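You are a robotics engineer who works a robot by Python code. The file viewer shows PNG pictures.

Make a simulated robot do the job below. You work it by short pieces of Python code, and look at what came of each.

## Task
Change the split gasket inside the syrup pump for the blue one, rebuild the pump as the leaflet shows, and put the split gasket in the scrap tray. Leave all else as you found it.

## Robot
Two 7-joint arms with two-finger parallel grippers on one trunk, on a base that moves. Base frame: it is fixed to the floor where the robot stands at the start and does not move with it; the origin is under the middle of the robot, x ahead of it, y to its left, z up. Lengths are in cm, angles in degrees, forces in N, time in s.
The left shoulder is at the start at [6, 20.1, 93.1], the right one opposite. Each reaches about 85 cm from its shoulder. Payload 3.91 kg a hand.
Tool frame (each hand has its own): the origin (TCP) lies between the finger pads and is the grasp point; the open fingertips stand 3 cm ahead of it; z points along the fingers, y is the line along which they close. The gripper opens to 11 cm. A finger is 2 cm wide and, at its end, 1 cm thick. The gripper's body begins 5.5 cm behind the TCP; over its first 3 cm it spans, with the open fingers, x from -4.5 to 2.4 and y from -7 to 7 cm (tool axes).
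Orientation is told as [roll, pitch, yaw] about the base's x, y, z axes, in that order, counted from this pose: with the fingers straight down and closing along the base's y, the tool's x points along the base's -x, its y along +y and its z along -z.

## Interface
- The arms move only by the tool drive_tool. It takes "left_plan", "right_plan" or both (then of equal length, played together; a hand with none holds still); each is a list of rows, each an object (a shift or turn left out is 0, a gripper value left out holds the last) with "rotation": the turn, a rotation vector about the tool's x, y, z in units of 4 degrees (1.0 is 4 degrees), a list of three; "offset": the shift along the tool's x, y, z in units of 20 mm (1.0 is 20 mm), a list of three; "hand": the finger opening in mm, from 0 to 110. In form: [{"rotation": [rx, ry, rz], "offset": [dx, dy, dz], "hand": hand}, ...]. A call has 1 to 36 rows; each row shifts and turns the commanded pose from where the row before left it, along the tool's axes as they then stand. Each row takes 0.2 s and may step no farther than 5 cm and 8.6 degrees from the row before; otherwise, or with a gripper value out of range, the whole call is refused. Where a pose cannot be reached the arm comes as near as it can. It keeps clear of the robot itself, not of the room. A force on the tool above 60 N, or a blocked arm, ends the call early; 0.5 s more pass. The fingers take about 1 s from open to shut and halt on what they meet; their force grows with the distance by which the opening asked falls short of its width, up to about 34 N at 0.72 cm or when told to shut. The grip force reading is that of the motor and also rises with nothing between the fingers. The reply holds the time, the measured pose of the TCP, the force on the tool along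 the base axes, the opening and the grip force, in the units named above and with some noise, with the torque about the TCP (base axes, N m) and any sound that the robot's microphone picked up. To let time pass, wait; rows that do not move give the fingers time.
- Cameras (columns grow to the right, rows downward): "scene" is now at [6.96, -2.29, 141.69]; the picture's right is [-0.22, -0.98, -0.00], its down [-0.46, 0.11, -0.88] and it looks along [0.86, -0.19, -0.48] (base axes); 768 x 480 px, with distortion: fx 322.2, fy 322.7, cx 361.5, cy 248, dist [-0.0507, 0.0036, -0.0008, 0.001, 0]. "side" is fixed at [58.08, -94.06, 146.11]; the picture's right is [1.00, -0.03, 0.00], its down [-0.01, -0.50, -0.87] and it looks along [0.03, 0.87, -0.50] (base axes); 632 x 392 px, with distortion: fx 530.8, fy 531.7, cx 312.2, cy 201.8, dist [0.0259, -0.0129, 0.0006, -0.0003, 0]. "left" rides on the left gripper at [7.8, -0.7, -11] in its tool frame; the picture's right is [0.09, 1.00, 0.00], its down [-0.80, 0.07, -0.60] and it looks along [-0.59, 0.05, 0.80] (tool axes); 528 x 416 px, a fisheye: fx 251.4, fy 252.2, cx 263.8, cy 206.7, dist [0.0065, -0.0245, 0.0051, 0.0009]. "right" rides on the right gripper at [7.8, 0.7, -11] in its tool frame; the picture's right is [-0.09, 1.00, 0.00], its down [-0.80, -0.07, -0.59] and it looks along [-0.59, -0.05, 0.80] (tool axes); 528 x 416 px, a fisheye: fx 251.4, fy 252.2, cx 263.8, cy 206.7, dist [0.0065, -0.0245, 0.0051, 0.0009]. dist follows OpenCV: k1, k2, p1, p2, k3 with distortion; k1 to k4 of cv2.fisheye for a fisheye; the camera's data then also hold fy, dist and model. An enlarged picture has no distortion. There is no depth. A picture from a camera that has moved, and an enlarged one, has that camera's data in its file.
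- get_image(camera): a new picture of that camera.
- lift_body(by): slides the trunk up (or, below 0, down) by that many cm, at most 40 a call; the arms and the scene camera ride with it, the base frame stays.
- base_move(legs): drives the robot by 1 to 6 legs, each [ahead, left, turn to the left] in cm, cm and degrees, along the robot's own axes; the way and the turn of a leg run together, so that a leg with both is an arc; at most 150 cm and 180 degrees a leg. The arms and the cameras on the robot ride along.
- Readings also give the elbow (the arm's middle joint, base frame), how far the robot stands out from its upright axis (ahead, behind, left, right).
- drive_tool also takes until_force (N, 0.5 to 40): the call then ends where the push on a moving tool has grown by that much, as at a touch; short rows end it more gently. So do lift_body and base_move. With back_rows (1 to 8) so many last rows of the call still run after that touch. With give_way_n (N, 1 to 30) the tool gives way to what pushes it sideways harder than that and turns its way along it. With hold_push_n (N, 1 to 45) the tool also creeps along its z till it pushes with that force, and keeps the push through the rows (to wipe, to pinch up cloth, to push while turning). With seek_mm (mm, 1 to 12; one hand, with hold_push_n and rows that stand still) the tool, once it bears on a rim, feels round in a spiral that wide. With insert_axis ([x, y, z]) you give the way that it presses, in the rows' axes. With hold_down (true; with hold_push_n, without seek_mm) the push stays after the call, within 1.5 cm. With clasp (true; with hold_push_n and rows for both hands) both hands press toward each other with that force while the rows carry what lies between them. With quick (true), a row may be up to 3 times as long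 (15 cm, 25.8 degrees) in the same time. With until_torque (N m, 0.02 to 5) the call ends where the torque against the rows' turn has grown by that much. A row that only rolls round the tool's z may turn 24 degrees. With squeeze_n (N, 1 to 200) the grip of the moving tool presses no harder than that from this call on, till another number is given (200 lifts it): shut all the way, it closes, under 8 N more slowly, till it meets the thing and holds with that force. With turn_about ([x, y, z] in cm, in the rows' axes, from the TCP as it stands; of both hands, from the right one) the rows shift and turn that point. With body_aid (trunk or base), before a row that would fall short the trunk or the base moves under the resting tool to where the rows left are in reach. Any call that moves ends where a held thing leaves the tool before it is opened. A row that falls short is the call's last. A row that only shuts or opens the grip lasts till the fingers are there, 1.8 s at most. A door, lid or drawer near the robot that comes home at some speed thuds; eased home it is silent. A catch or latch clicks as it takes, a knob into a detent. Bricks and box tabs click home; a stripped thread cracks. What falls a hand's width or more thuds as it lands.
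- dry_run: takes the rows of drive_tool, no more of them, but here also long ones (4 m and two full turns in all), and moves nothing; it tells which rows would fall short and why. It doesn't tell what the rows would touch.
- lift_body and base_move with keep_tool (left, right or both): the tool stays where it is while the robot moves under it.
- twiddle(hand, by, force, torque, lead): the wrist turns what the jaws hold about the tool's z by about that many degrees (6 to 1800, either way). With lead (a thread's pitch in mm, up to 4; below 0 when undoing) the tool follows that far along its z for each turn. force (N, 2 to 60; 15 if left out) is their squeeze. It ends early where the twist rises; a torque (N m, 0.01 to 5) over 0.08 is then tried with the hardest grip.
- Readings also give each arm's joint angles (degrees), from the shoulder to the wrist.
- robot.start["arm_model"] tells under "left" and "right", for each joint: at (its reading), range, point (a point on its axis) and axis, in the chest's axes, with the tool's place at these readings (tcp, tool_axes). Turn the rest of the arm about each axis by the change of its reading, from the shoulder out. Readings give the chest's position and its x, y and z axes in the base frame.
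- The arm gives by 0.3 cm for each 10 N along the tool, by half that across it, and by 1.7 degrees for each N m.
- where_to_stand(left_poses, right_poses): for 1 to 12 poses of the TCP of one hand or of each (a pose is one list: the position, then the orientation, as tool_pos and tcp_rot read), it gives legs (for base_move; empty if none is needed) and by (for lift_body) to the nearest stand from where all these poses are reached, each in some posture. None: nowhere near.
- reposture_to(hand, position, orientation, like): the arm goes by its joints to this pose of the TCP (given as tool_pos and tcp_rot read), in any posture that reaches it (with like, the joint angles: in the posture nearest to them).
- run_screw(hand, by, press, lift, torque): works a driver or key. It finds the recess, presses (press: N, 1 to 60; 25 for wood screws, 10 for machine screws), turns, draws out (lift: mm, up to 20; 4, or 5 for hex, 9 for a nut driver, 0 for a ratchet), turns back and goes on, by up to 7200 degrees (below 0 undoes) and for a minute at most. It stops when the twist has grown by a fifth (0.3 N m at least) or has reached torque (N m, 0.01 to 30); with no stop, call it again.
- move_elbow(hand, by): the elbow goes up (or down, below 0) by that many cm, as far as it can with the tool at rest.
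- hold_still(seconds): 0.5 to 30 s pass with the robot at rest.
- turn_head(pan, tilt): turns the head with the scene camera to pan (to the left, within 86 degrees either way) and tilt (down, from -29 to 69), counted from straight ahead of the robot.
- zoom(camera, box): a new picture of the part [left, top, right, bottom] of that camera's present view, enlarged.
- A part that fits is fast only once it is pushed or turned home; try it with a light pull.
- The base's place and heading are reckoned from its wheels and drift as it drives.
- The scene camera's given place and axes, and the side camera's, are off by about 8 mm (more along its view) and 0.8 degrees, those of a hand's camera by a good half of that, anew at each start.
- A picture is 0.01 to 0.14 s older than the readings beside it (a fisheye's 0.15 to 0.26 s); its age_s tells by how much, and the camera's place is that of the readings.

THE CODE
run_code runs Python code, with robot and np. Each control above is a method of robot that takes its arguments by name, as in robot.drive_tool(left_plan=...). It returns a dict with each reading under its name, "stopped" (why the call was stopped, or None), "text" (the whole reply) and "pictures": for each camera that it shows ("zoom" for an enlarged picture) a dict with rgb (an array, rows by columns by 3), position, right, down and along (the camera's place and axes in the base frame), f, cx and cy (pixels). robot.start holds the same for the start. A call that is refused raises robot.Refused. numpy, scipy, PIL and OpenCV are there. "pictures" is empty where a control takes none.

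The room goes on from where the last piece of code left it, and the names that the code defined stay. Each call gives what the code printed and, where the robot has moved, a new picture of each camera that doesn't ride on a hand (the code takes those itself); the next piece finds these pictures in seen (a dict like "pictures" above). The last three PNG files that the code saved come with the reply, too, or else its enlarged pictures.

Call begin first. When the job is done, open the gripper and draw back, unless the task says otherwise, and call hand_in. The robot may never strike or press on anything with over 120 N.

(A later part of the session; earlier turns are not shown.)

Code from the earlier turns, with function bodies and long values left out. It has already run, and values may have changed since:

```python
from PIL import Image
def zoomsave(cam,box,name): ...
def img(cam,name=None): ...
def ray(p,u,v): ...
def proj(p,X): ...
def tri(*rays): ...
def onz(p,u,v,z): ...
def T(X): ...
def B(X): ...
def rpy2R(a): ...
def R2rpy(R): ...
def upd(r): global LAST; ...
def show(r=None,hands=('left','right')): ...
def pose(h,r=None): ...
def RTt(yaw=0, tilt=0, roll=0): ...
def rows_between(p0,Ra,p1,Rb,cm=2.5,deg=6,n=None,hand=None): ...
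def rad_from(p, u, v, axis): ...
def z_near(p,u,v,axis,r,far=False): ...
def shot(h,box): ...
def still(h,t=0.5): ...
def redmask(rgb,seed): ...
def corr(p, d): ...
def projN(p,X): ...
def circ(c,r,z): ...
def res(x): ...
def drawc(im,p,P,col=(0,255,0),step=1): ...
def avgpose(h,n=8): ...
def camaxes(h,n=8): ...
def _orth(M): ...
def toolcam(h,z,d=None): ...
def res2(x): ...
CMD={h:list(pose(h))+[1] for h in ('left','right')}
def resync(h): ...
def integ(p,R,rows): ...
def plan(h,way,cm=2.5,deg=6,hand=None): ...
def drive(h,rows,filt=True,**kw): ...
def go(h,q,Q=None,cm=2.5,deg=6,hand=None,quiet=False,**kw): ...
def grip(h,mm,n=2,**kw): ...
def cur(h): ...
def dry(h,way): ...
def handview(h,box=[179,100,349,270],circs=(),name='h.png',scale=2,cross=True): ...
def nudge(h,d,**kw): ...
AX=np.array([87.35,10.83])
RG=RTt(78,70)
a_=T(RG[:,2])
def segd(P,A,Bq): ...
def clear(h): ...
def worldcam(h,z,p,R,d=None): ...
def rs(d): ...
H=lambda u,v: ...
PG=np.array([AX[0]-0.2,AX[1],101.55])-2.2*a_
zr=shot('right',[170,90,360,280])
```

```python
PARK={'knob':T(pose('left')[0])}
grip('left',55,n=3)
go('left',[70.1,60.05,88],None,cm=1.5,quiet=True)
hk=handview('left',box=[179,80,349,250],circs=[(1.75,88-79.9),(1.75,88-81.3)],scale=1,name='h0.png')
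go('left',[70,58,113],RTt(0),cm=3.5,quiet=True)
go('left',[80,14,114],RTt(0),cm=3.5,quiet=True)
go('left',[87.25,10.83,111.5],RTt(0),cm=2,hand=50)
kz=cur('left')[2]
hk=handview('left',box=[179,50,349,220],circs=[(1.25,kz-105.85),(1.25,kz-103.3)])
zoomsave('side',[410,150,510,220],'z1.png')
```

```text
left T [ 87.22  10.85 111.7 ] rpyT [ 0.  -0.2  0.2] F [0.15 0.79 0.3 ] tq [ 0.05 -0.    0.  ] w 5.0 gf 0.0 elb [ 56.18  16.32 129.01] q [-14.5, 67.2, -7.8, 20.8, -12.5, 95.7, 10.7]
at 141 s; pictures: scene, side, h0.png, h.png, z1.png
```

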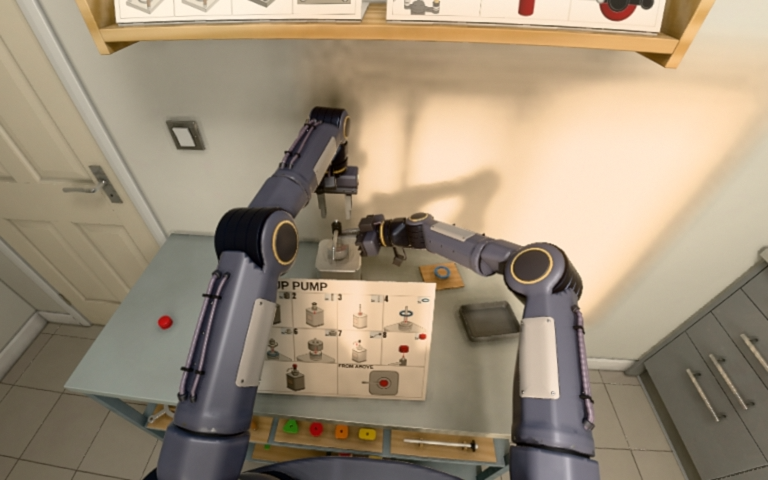

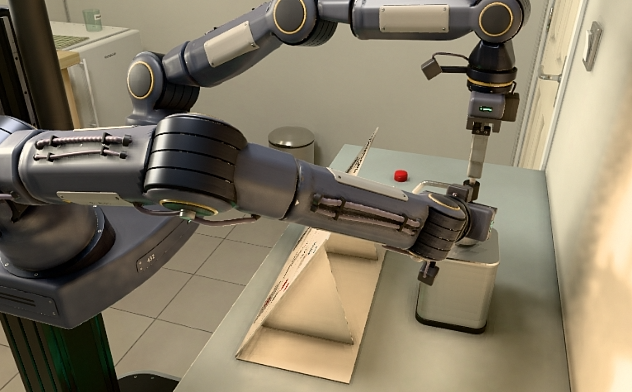

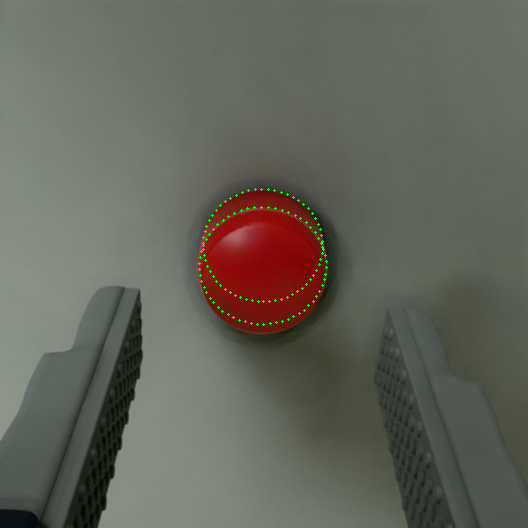

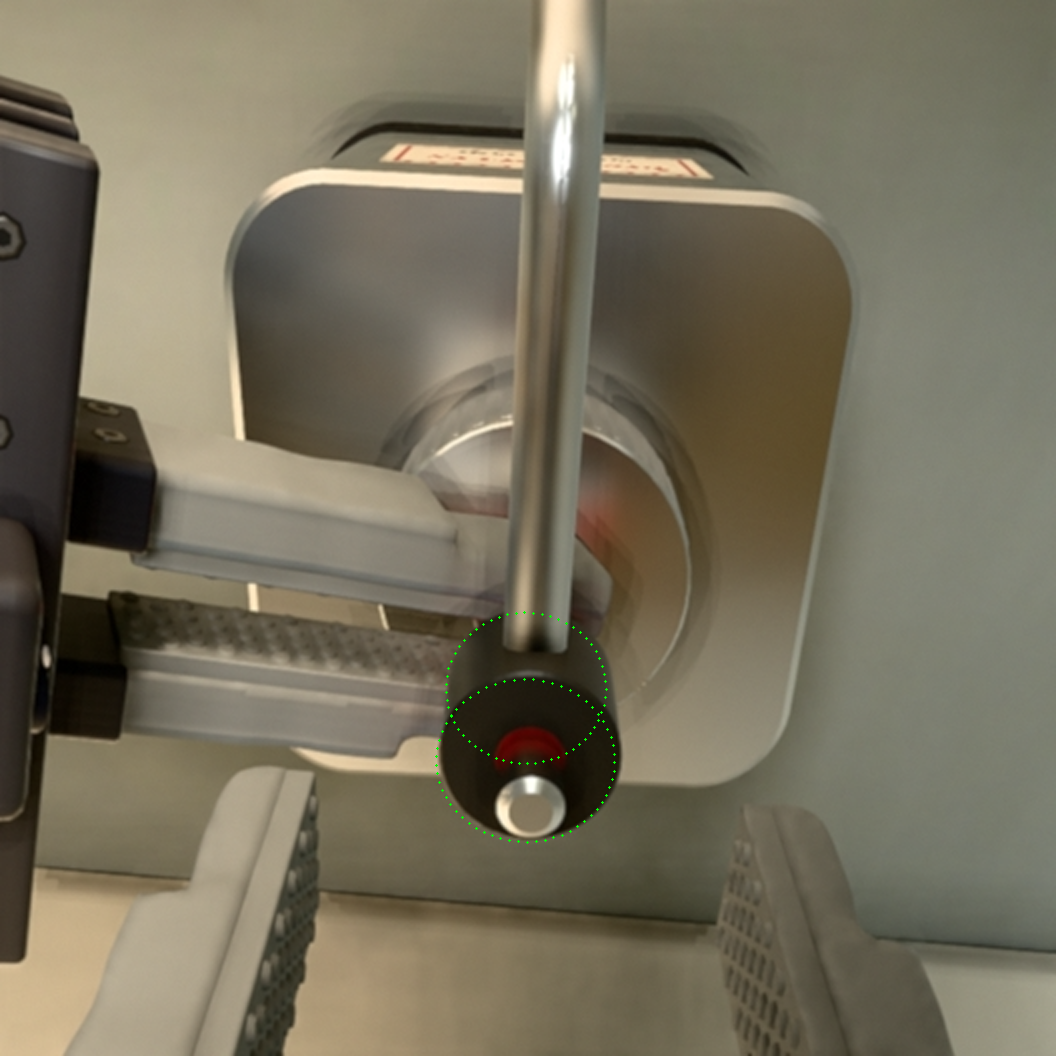

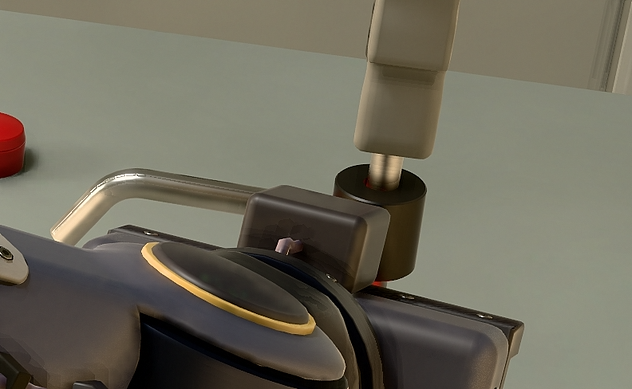

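```python
go('left',[87.17,10.87,107.3],RTt(0),cm=0.6,hand=40,until_force=4)
r=grip('left',0,squeeze_n=30); r=still('left',1); show()
SP_Z=cur('left')[2]; print(cur('left'))
SP0=handview('left',box=[179,60,349,230],circs=[(1.25,SP_Z-105.85),(1.25,SP_Z-103.3)])
for i in range(5):
    r=nudge('left',[0,0,0.15],cm=0.075,until_force=12,filt=False,quiet=True)
    print(i,T(r['left_tool_pos']),T(r['left_force']),T(r['right_force']),r['left_width'],r['right_width'],r['stopped'])
    if r['stopped'] or r['left_force'][2]<-20: break
zr=shot('right',[170,90,360,280]); Image.fromarray(zr['rgb']).save('z1.png')
```

```text
left T [ 87.12  10.83 107.43] rpyT [ 0.  -0.1  0.2] F [ 0.25 -0.12  0.1 ] tq [ 0.01 -0.03  0.01] w 4.02 gf 0.1 elb [ 56.09  16.91 129.57] q [-13.8, 66.3, -7.8, 30.2, -12.5, 87.3, 11.7]
left T [ 87.12  10.85 107.48] rpyT [-0.1 -0.2  0.2] F [-0.31 -0.32 -0.3 ] tq [0.02 0.02 0.01] w 2.46 gf 28.8 elb [ 56.14  16.98 129.73] q [-13.9, 65.9, -7.9, 30.9, -12.6, 86.7, 11.8]
right T [ 86.76   8.74 102.25] rpyT [ -0.5 -69.7  78.3] F [ 0.48 -1.1  -1.5 ] tq [-0.04 -0.    0.  ] w 1.09 gf 34.1 elb [ 58.93 -25.52 121.96] q [3.5, 74.7, 28.2, 55.3, 32.8, 40.9, -103.2]
[ 87.16  10.86 107.32]
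0 [ 87.33  10.91 107.46] [0.03 0.85 0.4 ] [-0.19 -0.06 -1.  ] 2.46 1.09 None
1 [ 87.16  10.95 107.61] [ 0.37  1.08 -0.8 ] [-0.4 -1.3  0.2] 2.46 1.09 None
2 [ 87.31  10.87 107.74] [-1.11  0.78 -1.  ] [ 0.23 -0.98 -1.2 ] 2.46 1.09 None
3 [ 87.16  10.75 107.9 ] [-1.93  0.72 -1.  ] [ 0.8 -1.1 -0.1] 2.46 1.09 None
4 [ 87.3   10.73 108.  ] [-1.21  1.07 -1.1 ] [ 1.37 -1.22  0.3 ] 2.46 1.09 None
at 149 s; pictures: scene, side, h.png, z1.png
```

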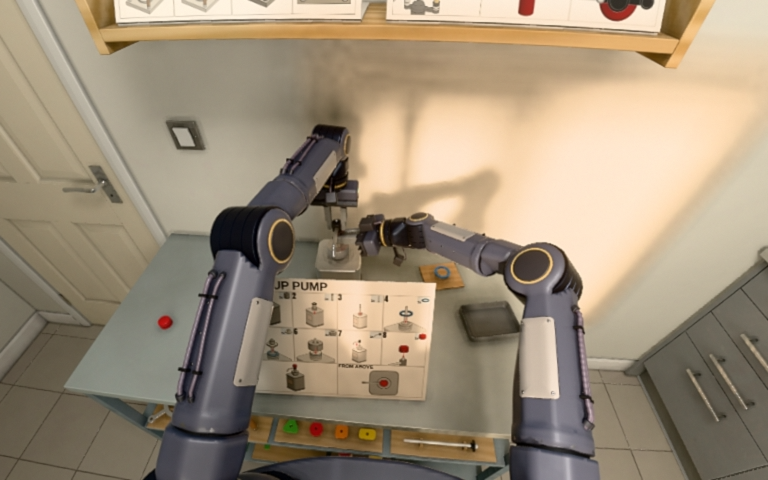

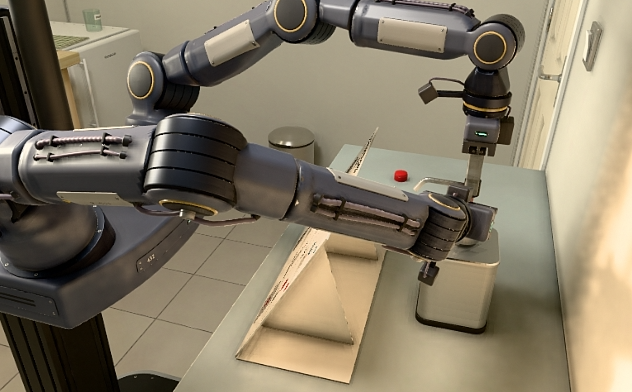

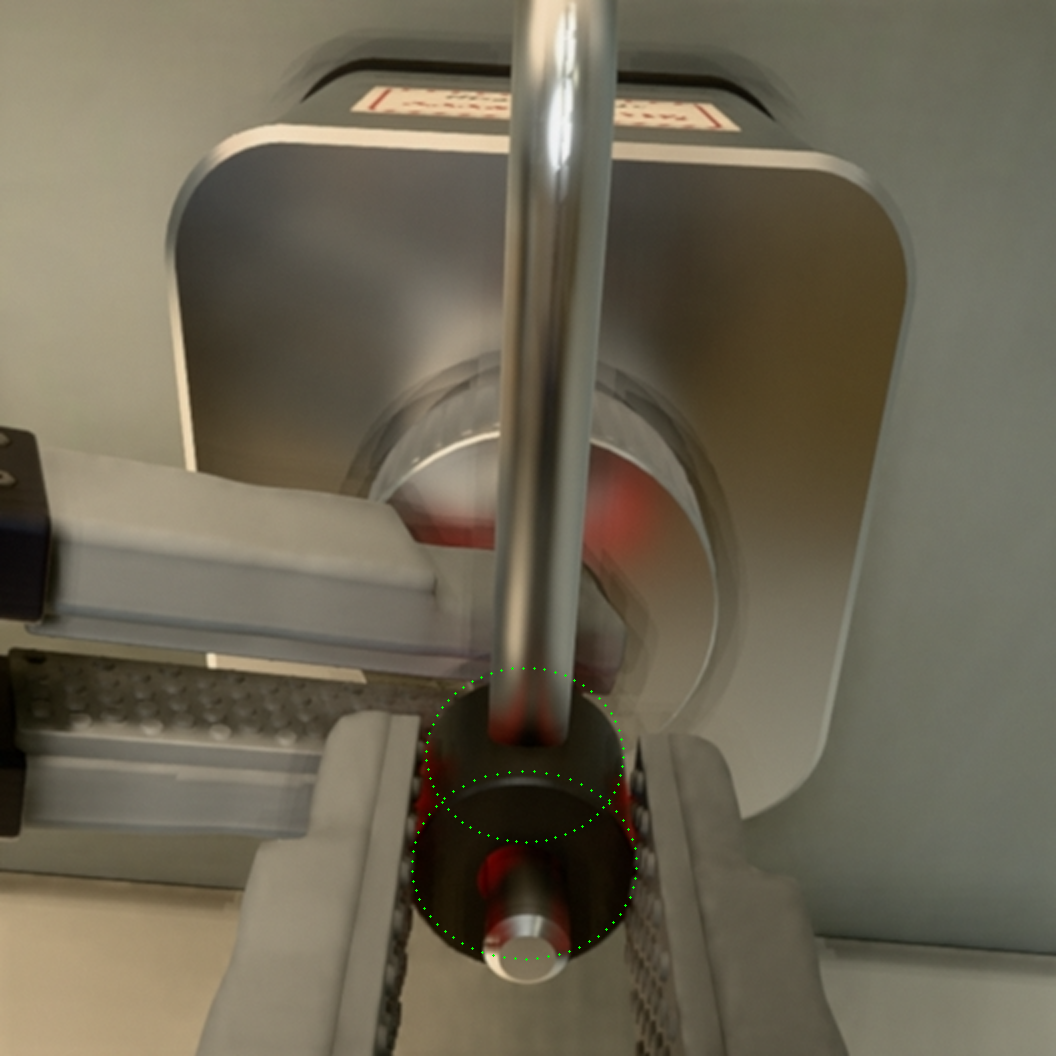

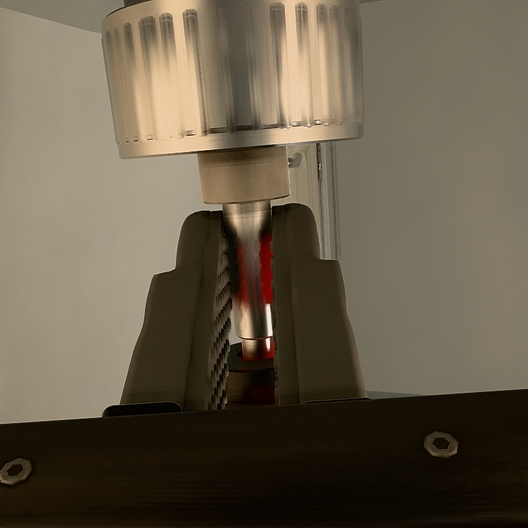

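```python
go('left',[87.15,10.86,112.4],None,cm=0.25,until_force=5,filt=False)
zoomsave('side',[420,140,510,210],'z1.png')
SP1=handview('left',box=[179,60,349,230],circs=[(1.25,SP_Z-105.85),(1.25,SP_Z-103.3)],scale=1)
SPF=img('left','l.png')
```

```text
left T [ 87.16  11.01 112.26] rpyT [ 0.  -0.1  0.2] F [-0.79  0.15 -0.2 ] tq [ 0.   -0.01  0.02] w 2.46 gf 28.9 elb [ 56.23  16.49 129.36] q [-14.7, 66.7, -7.9, 20.7, -12.5, 96.4, 10.6]
at 154 s; pictures: scene, side, z1.png, h.png, l.png
```

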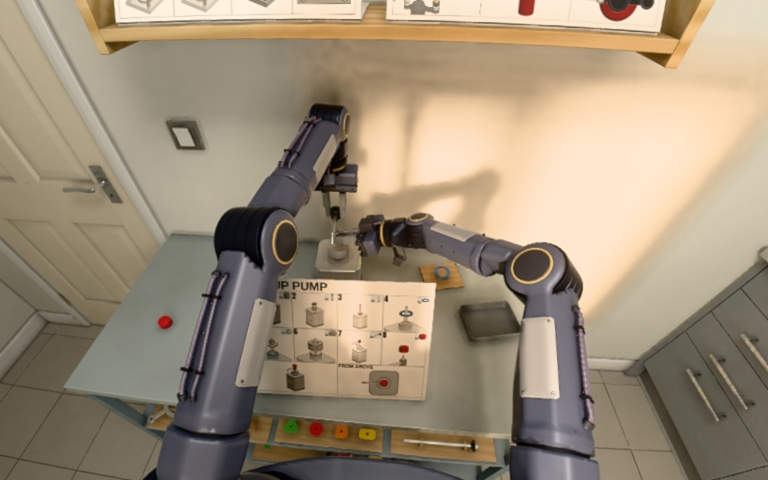

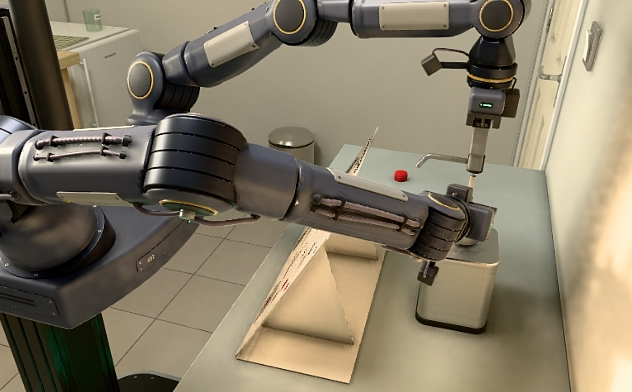

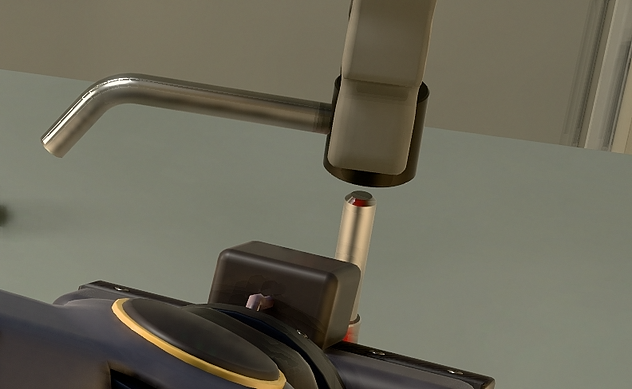

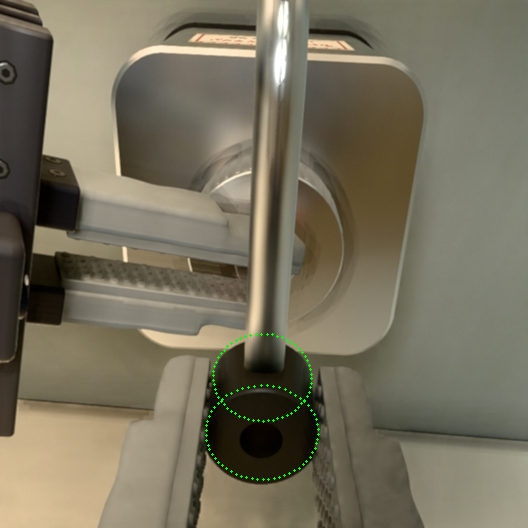

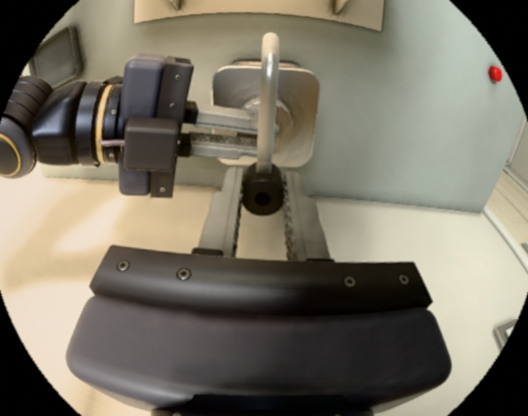

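```python
go('left',[84,13,114],None,cm=1,until_force=3,quiet=True)
go('left',[81,17,117],RTt(0),cm=2,quiet=True)
go('left',[73,43,117],RTt(0),cm=3,quiet=True)
go('left',[73,43,86],RTt(0,-5),cm=2.5); clear('left')
r=go('left',[73,43,83.5],None,cm=0.1,until_force=2)
SP2=handview('left',box=[179,60,349,230],circs=[(1.25,SP_Z-105.85),(1.25,SP_Z-103.3)],scale=1)
zoomsave('scene',[160,270,260,360],'z1.png')
```

```text
left T [73.12 42.71 86.08] rpyT [0.  4.9 0.2] F [ 0.57 -0.12 -0.3 ] tq [ 0.03  0.02 -0.01] w 2.46 gf 28.3 elb [ 52.84  34.68 127.71] q [20.4, 57.4, -12.6, 67.3, -12.0, 51.7, -18.5]
left wrist [ 74.87  42.72 106.51] elbow [ 52.84  34.68 127.71] cam [66.29 41.99 97.71] | leaflet dist: forearm 12.6 hand 15.4 cam 16.2
  >> stopped in row 23 (left hand): the force on the tool changed by as much as was asked; the commanded pose now lies on the row's line, as far along as the tool got
left T [73.08 42.98 83.86] rpyT [0.  4.8 0.2] F [ 0.38 -0.19  0.4 ] tq [0.02 0.01 0.03] w 2.46 gf 28.2 elb [ 53.68  35.25 126.15] q [21.3, 60.1, -12.5, 65.9, -12.0, 50.1, -18.6]
STOPPED stopped in row 23 (left hand): the force on the tool changed by as much as was asked; the commanded pose now lies on the row's line, as far along as the tool got
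at 169 s; pictures: scene, side, h.png, z1.png
```

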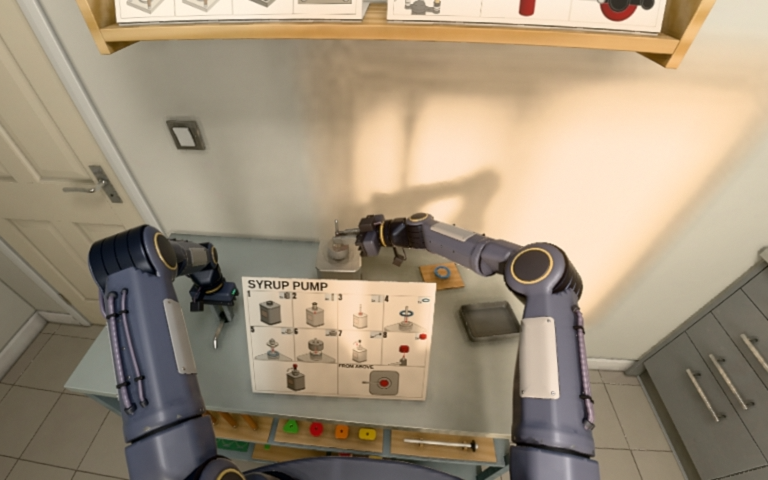

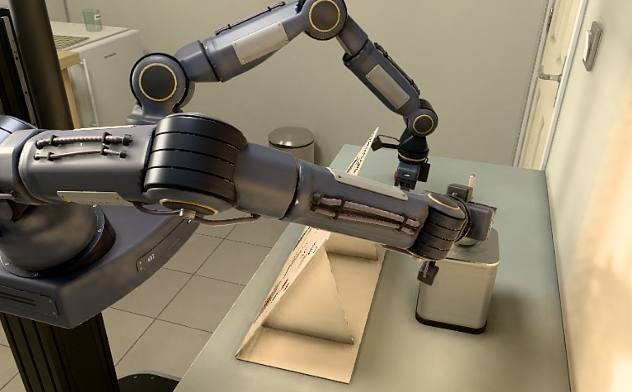

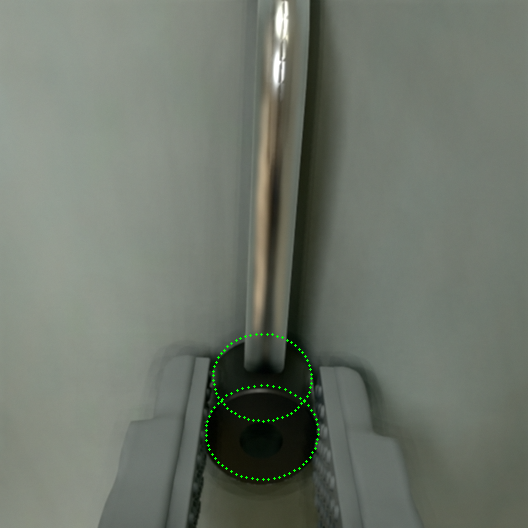

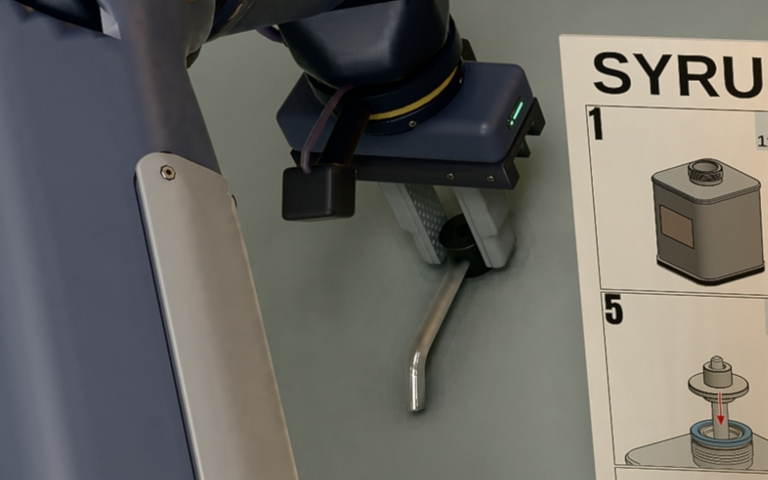

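```python
PARK['spout']=T(pose('left')[0])
grip('left',30,n=3); grip('left',45,n=3)
SP3=handview('left',box=[179,60,349,230],circs=[(1.25,SP_Z-105.85),(1.25,SP_Z-103.3)],scale=1,name='h0.png')
go('left',cur('left')+[0.4,0,5],None,cm=1,quiet=True)
go('left',[73,43,114],RTt(0),cm=3.5,quiet=True)
go('left',[80,14,114.5],RTt(0),cm=3.5,quiet=True)
go('left',[87.15,10.87,112],RTt(0),cm=2,hand=30,quiet=True)
go('left',[87.15,10.87,108.3],RTt(0),cm=1,until_force=4)
kz=cur('left')[2]
hk=handview('left',box=[204,130,324,250],circs=[(0.47,kz-107.25)],scale=1)
```

```text
left T [ 87.17  10.84 108.31] rpyT [ 0.   0.2 -0.2] F [-0.32 -0.    0.4 ] tq [ 0.02 -0.   -0.05] w 3.02 gf 0.0 elb [ 56.09  17.17 129.4 ] q [-13.8, 66.4, -7.6, 28.2, -12.8, 89.4, 11.0]
at 183 s; pictures: scene, side, h0.png, h.png
```

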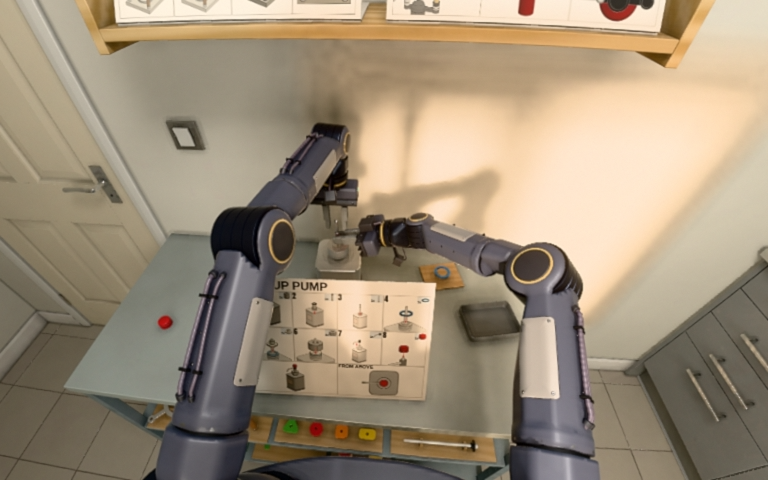

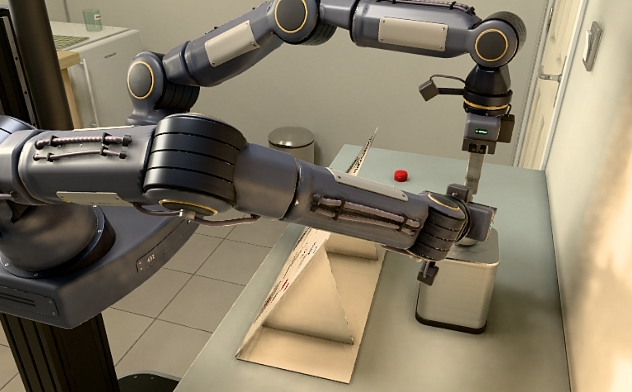

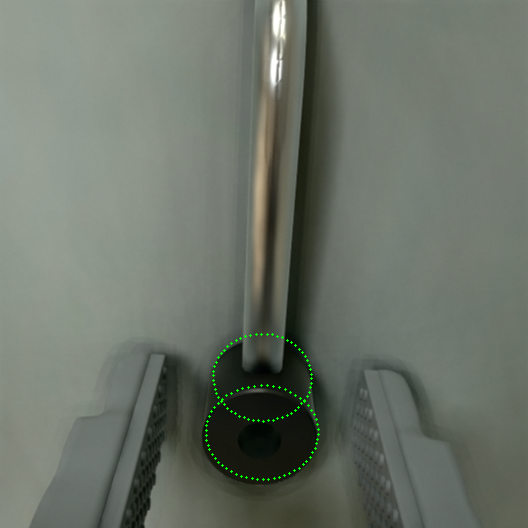

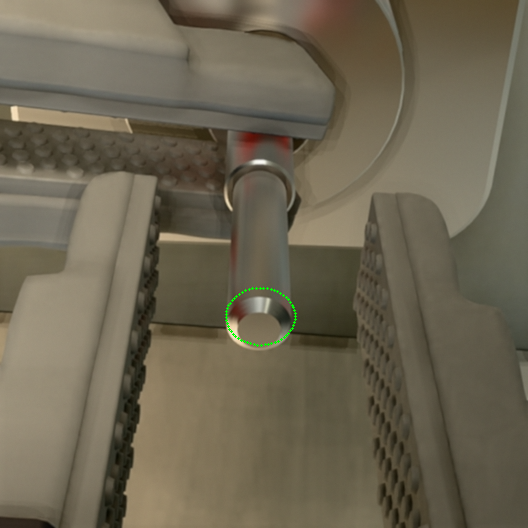

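```python
r=grip('left',0,squeeze_n=12); show(r,('left',))
r=grip('right',36,n=3); 
go('right',PG-8*a_,RG,cm=1.5); clear('right')
go('left',[87.3,10.85,106.5],None,cm=0.3,until_force=3)
r=go('left',[87.3,10.85,105.3],None,cm=0.1,until_force=2.5)
grip('left',80,n=3)
go('left',[*AX,103],RTt(0),cm=1,until_force=4)
kz=cur('left')[2]
hk=handview('left',box=[179,100,349,270],circs=[(2.85,kz-98.7),(1.07,kz-99.95),(0.45,kz-104.85)])
zr=shot('right',[170,50,360,240]); Image.fromarray(zr['rgb']).resize((1056,1056)).save('z1.png'); zr['cmd']=CMD['right'][:2]
```

```text
left T [ 87.12  10.85 108.3 ] rpyT [ 0.1  0.  -0.3] F [0.15 0.79 0.3 ] tq [ 0.04 -0.04 -0.03] w 0.79 gf 21.7 elb [ 56.16  17.5  129.76] q [-14.0, 66.0, -7.6, 29.0, -12.8, 88.8, 11.2]
right T [ 85.2    1.36 104.93] rpyT [ -0.5 -69.9  78.3] F [-0.25 -0.51  0.1 ] tq [-0.03  0.02  0.04] w 3.6 gf 0.1 elb [ 56.27 -32.01 125.13] q [12.0, 65.7, 29.6, 65.1, 32.5, 44.0, -105.0]
right wrist [ 81.12 -17.46 111.97] elbow [ 56.27 -32.01 125.13] cam [ 81.78 -11.21 101.38] | leaflet dist: forearm 12.3 hand 13.0 cam 13.9
left T [ 87.26  10.91 106.55] rpyT [ 0.1  0.2 -0.2] F [-1.45 -0.07  0.4 ] tq [0.03 0.05 0.03] w 0.79 gf 21.2 elb [ 56.3   16.89 129.15] q [-13.5, 67.0, -7.7, 30.3, -12.8, 86.7, 11.4]
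  >> stopped in row 9 (left hand): the force on the tool changed by as much as was asked; the commanded pose now lies on the row's line, as far along as the tool got
left T [ 87.25  10.87 105.98] rpyT [ 0.2  0.4 -0.1] F [-0.69 -0.13 -0.8 ] tq [ 0.02  0.01 -0.02] w 0.79 gf 21.9 elb [ 56.64  17.02 129.01] q [-13.3, 67.5, -7.7, 30.3, -12.8, 86.3, 11.3]
STOPPED stopped in row 9 (left hand): the force on the tool changed by as much as was asked; the commanded pose now lies on the row's line, as far along as the tool got
left T [ 87.5   10.77 102.77] rpyT [ 0.  -0.1  0.3] F [-0.57 -0.19 -0.5 ] tq [0.01 0.   0.03] w 8.02 gf 0.0 elb [ 56.72  17.19 128.43] q [-12.6, 68.2, -7.8, 34.3, -12.8, 80.9, 12.2]
at 195 s; pictures: scene, side, h.png, z1.png
```

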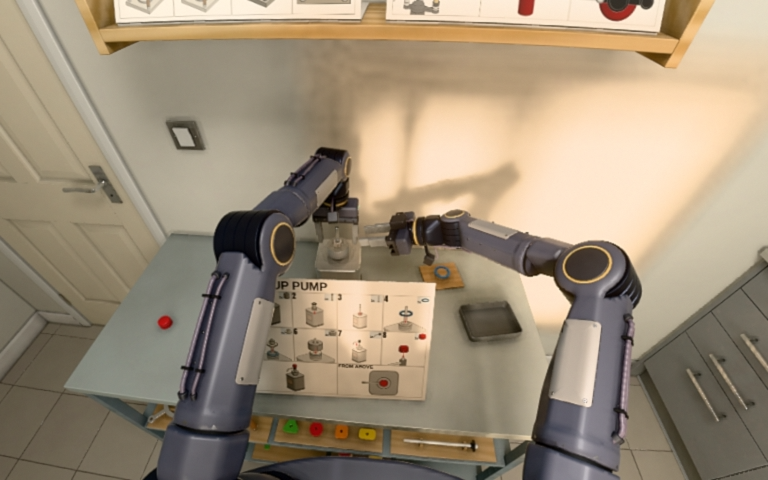

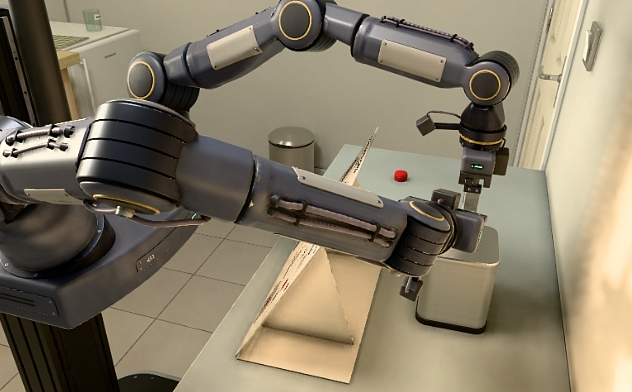

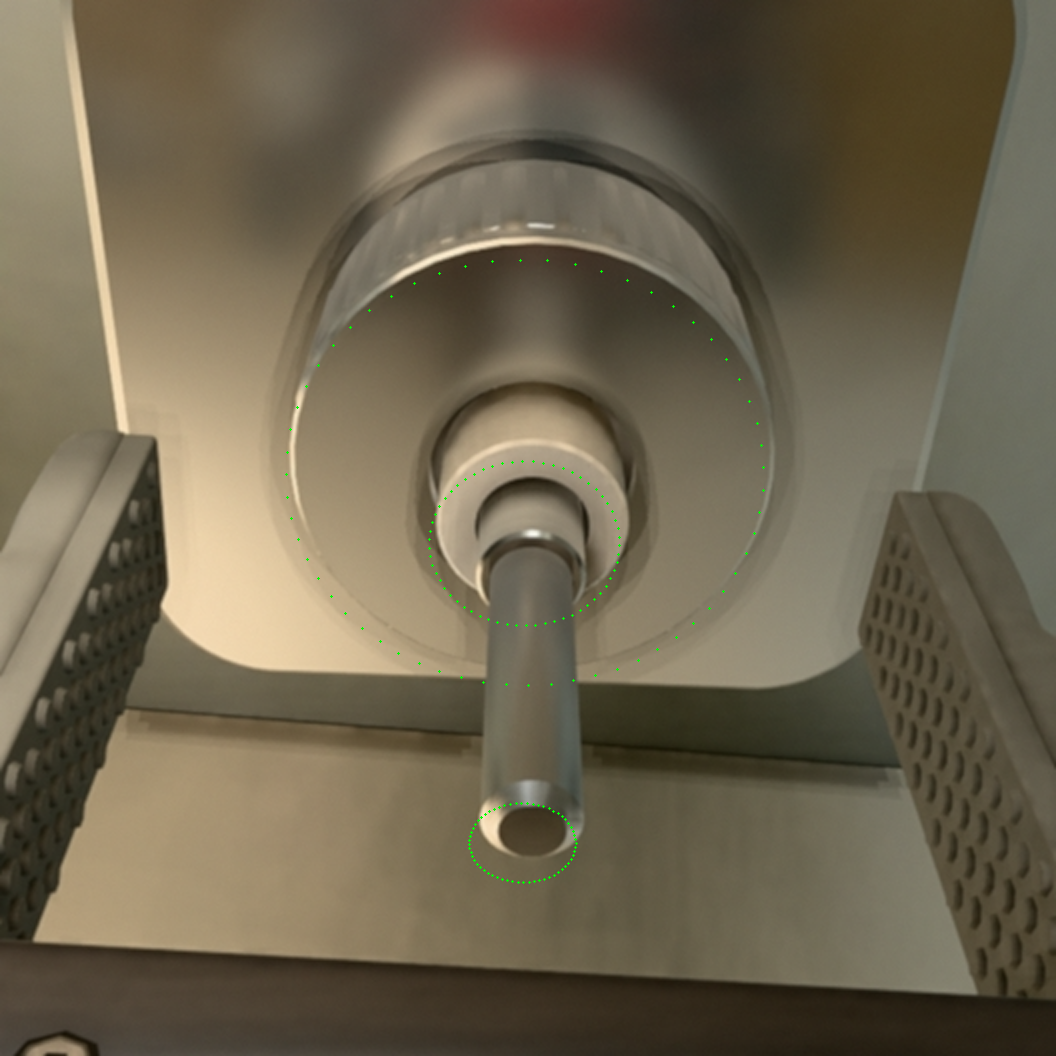

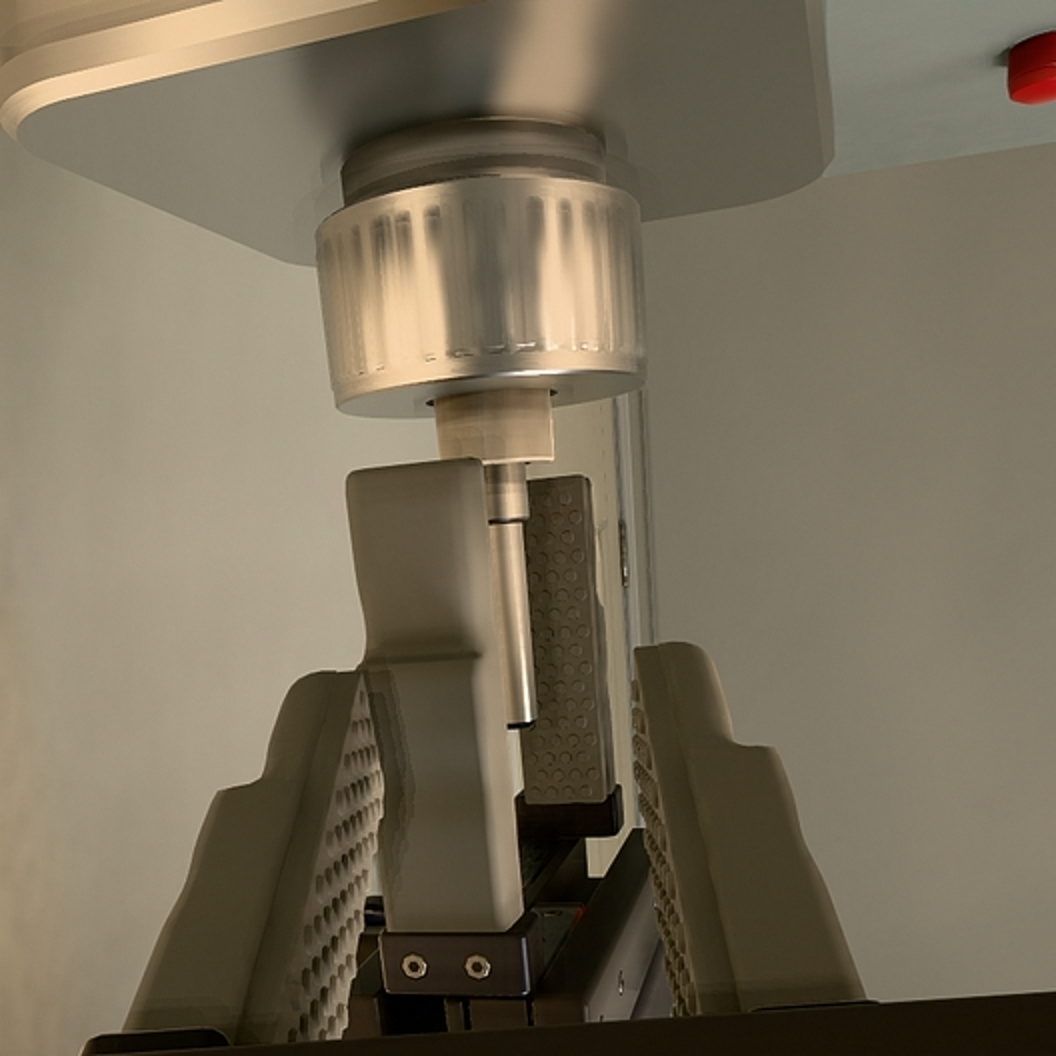

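```python
go('right',PG-18*a_,RG,cm=2); clear('right')
AX=np.array([87.2,10.88])
go('left',[*AX,100.1],RTt(0),cm=0.6,hand=72,until_force=4)
kz=cur('left')[2]
hk=handview('left',box=[179,100,349,270],circs=[(2.85,kz-98.7),(1.07,kz-99.95)],name='h0.png')
r=grip('left',0,squeeze_n=25); r=still('left',1.5); show(r,('left',)); print(cur('left'))
grip('left',70,n=3)
go('left',[*AX,100.1],RTt(-90),deg=8,quiet=True)
hk=handview('left',box=[179,100,349,270],circs=[(2.85,kz-98.7),(1.07,kz-99.95)],name='h1.png')
r=grip('left',0,squeeze_n=25); r=still('left',1.5); show(r,('left',)); print(cur('left'))
zj0=zoomsave('scene',[300,225,380,290],'z1.png')
```

```text
right T [ 83.11  -7.96 108.37] rpyT [ -0.4 -69.9  78.2] F [ 0.54 -0.66 -0.9 ] tq [-0.05 -0.02 -0.01] w 3.6 gf 0.1 elb [ 52.14 -37.1  128.25] q [21.7, 56.3, 30.5, 70.9, 31.8, 51.9, -105.5]
right wrist [ 79.03 -26.78 115.41] elbow [ 52.14 -37.1  128.25] cam [ 79.69 -20.53 104.82] | leaflet dist: forearm 18.6 hand 12.9 cam 13.0
left T [ 87.13  10.89 100.12] rpyT [-0.2 -0.4 -0.1] F [-0.92 -0.1  -0.1 ] tq [0.   0.   0.01] w 7.39 gf 0.1 elb [ 56.88  17.35 127.94] q [-11.7, 68.7, -7.7, 38.0, -12.8, 76.3, 12.0]
left T [ 87.1   10.9  100.07] rpyT [-0.3 -0.1 -0.1] F [-2.28  1.12  0.  ] tq [-0.04 -0.    0.01] w 5.82 gf 20.7 elb [ 56.94  17.47 127.82] q [-11.7, 69.0, -7.7, 37.5, -12.8, 76.9, 12.0]
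[ 87.18  10.88 100.11]
left T [ 87.28  10.81 100.11] rpyT [  0.3  -0.3 -90. ] F [ 6.11 -1.19  0.2 ] tq [ 0.    0.02 -0.05] w 5.8 gf 18.5 elb [ 57.49  19.2  127.01] q [-7.9, 68.6, 4.8, 37.9, -24.7, 77.6, -73.9]
[ 87.19  10.87 100.11]
at 210 s; pictures: scene, side, h0.png, h1.png, z1.png
```

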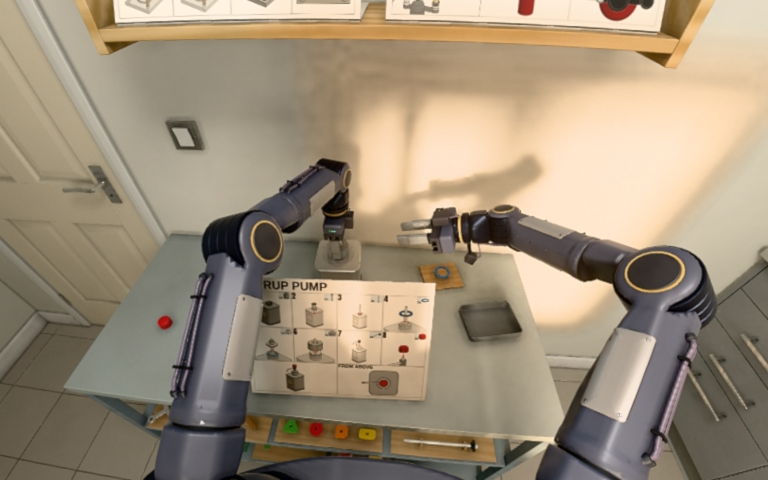

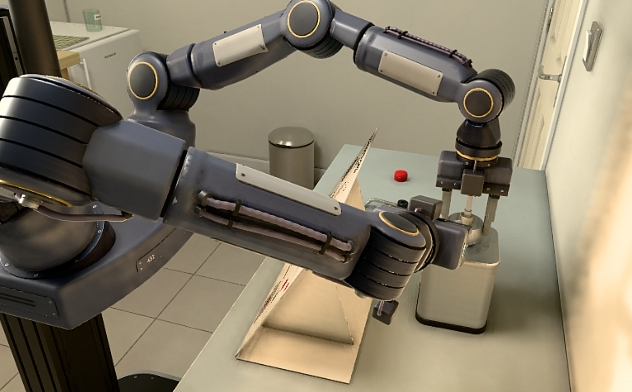

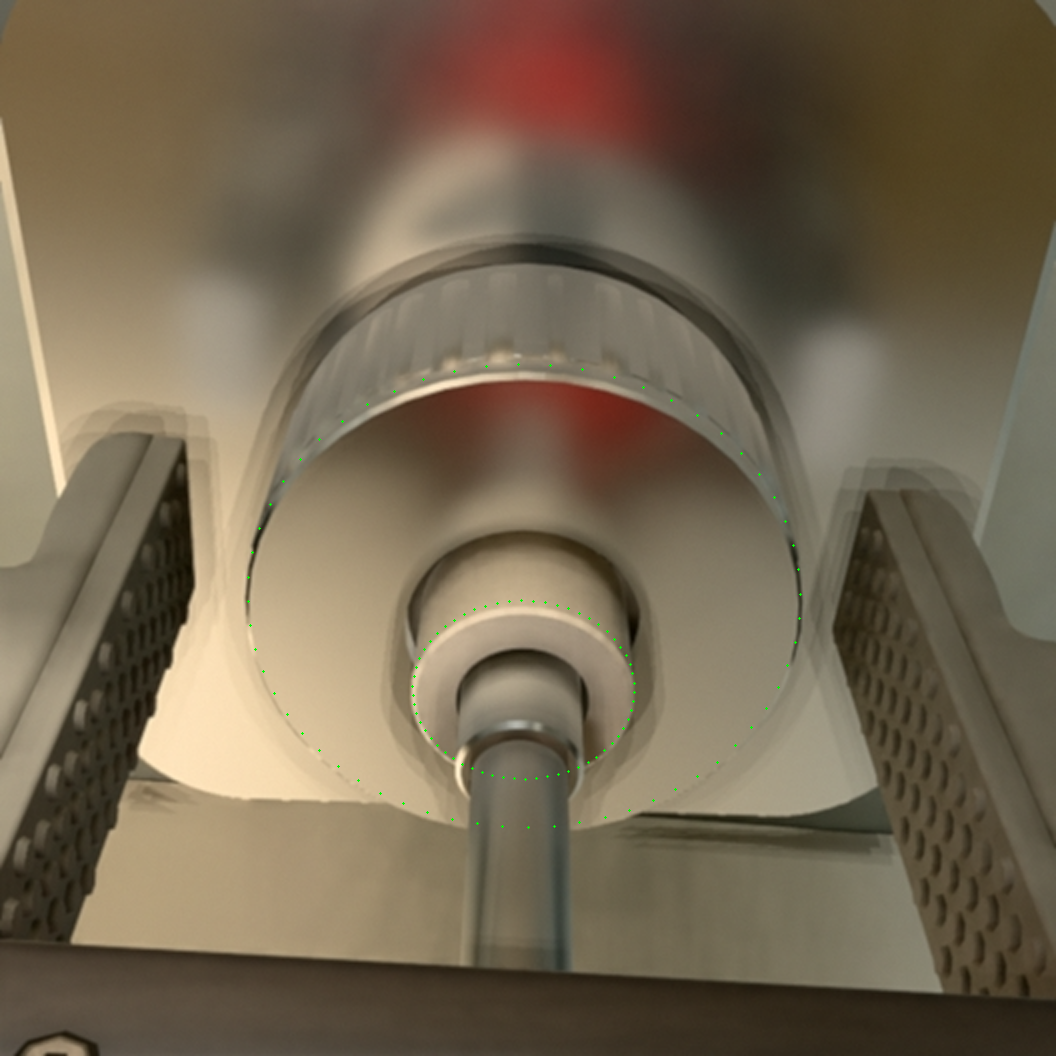

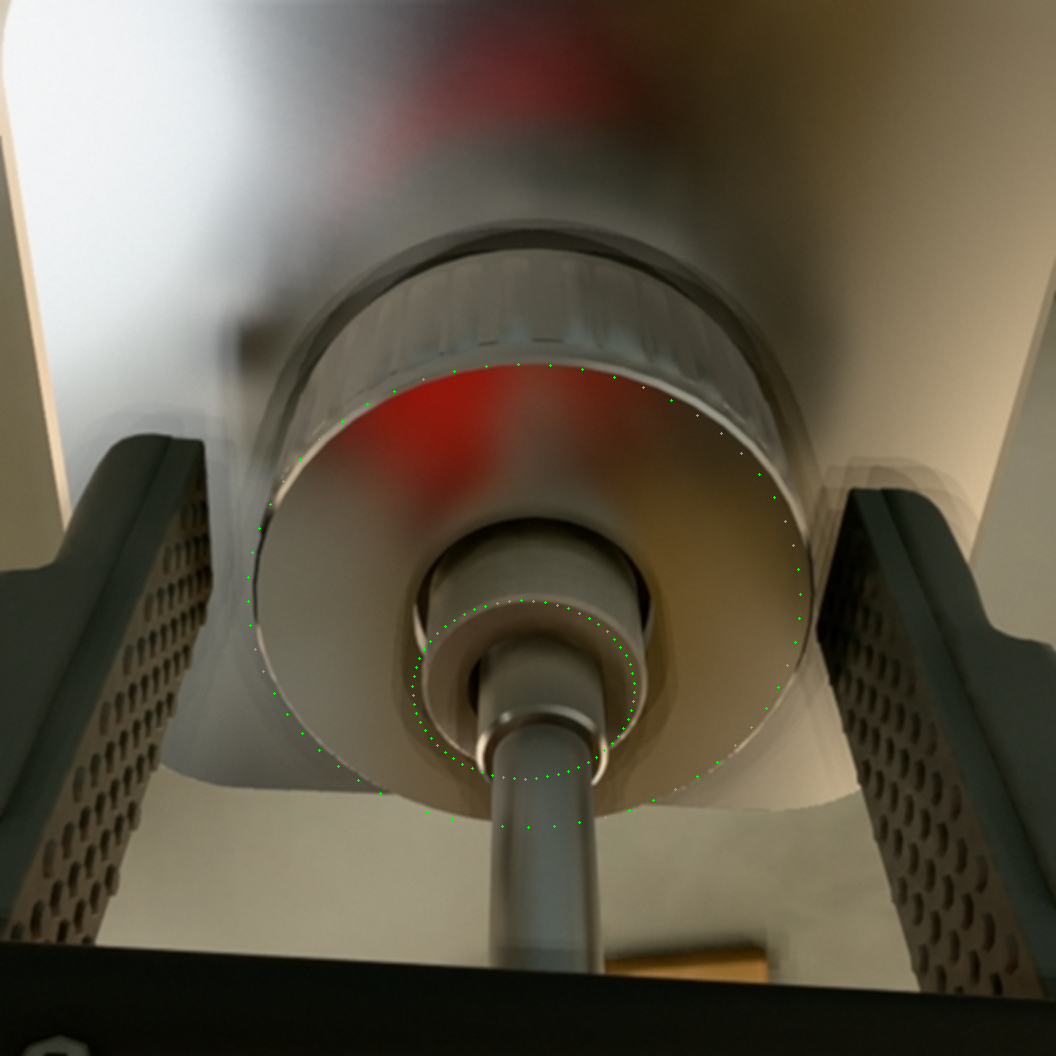

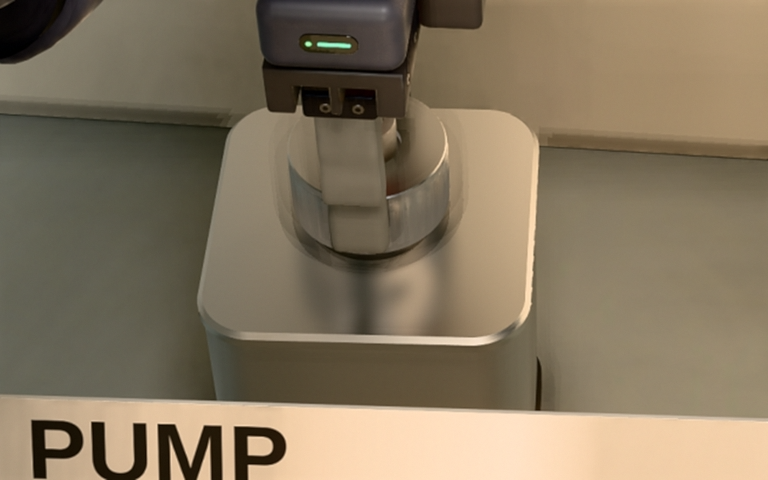

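```python
AX=np.array([87.3,10.9])
go('left',[*AX,100.1],None,filt=False,quiet=True)
r=grip('left',0,squeeze_n=200); r=still('left',1); show(r,('left',))
for y in (-87,-84,-80,-75,-70):
    r=go('left',[*AX,100.1],RTt(y),deg=1.5,until_torque=1.2,filt=False)
    if r['stopped']: break
zj1=zoomsave('scene',[300,225,380,290],'z1.png')
```

```text
left T [ 87.28  10.81 100.11] rpyT [  0.3  -0.3 -90. ] F [ 2.25 -1.03  1.5 ] tq [-0.04  0.04  0.03] w 5.77 gf 33.3 elb [ 57.53  19.63 126.98] q [-7.9, 68.8, 4.8, 37.6, -24.7, 77.8, -74.0]
left T [ 87.29  10.97 100.16] rpyT [  0.3  -0.2 -87.4] F [ 1.97 -0.81  1.2 ] tq [-0.02 -0.05 -0.32] w 5.76 gf 33.1 elb [ 57.22  19.45 126.84] q [-8.0, 69.1, 4.4, 37.0, -24.3, 78.2, -71.7]
left T [ 87.29  11.   100.16] rpyT [ -0.1  -0.1 -84.2] F [-1.56  1.79  0.2 ] tq [ 0.01 -0.03 -0.32] w 5.75 gf 31.8 elb [ 57.41  19.14 127.01] q [-8.2, 69.3, 3.9, 36.6, -23.9, 78.6, -68.8]
left T [87.2  10.83 99.99] rpyT [  0.2   0.  -81. ] F [ 1.73  1.43 -1.  ] tq [ 0.   -0.01 -0.46] w 5.73 gf 32.0 elb [ 57.52  18.96 126.86] q [-8.4, 69.1, 3.4, 37.1, -23.6, 78.1, -65.4]
left T [87.21 10.83 99.99] rpyT [  0.2  -0.1 -75.6] F [ 2.38 -1.09  0.2 ] tq [ 0.01  0.   -0.38] w 5.73 gf 31.8 elb [ 57.35  18.9  126.76] q [-8.6, 69.0, 2.7, 37.1, -22.8, 77.9, -60.2]
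left T [ 87.21  10.83 100.  ] rpyT [  0.2  -0.2 -70.6] F [ 2.12 -0.02 -0.3 ] tq [ 0.02 -0.05 -0.27] w 5.73 gf 31.8 elb [ 57.65  18.91 127.37] q [-8.9, 69.0, 2.0, 37.1, -22.2, 77.9, -55.5]
at 216 s; pictures: scene, side, z1.png
```

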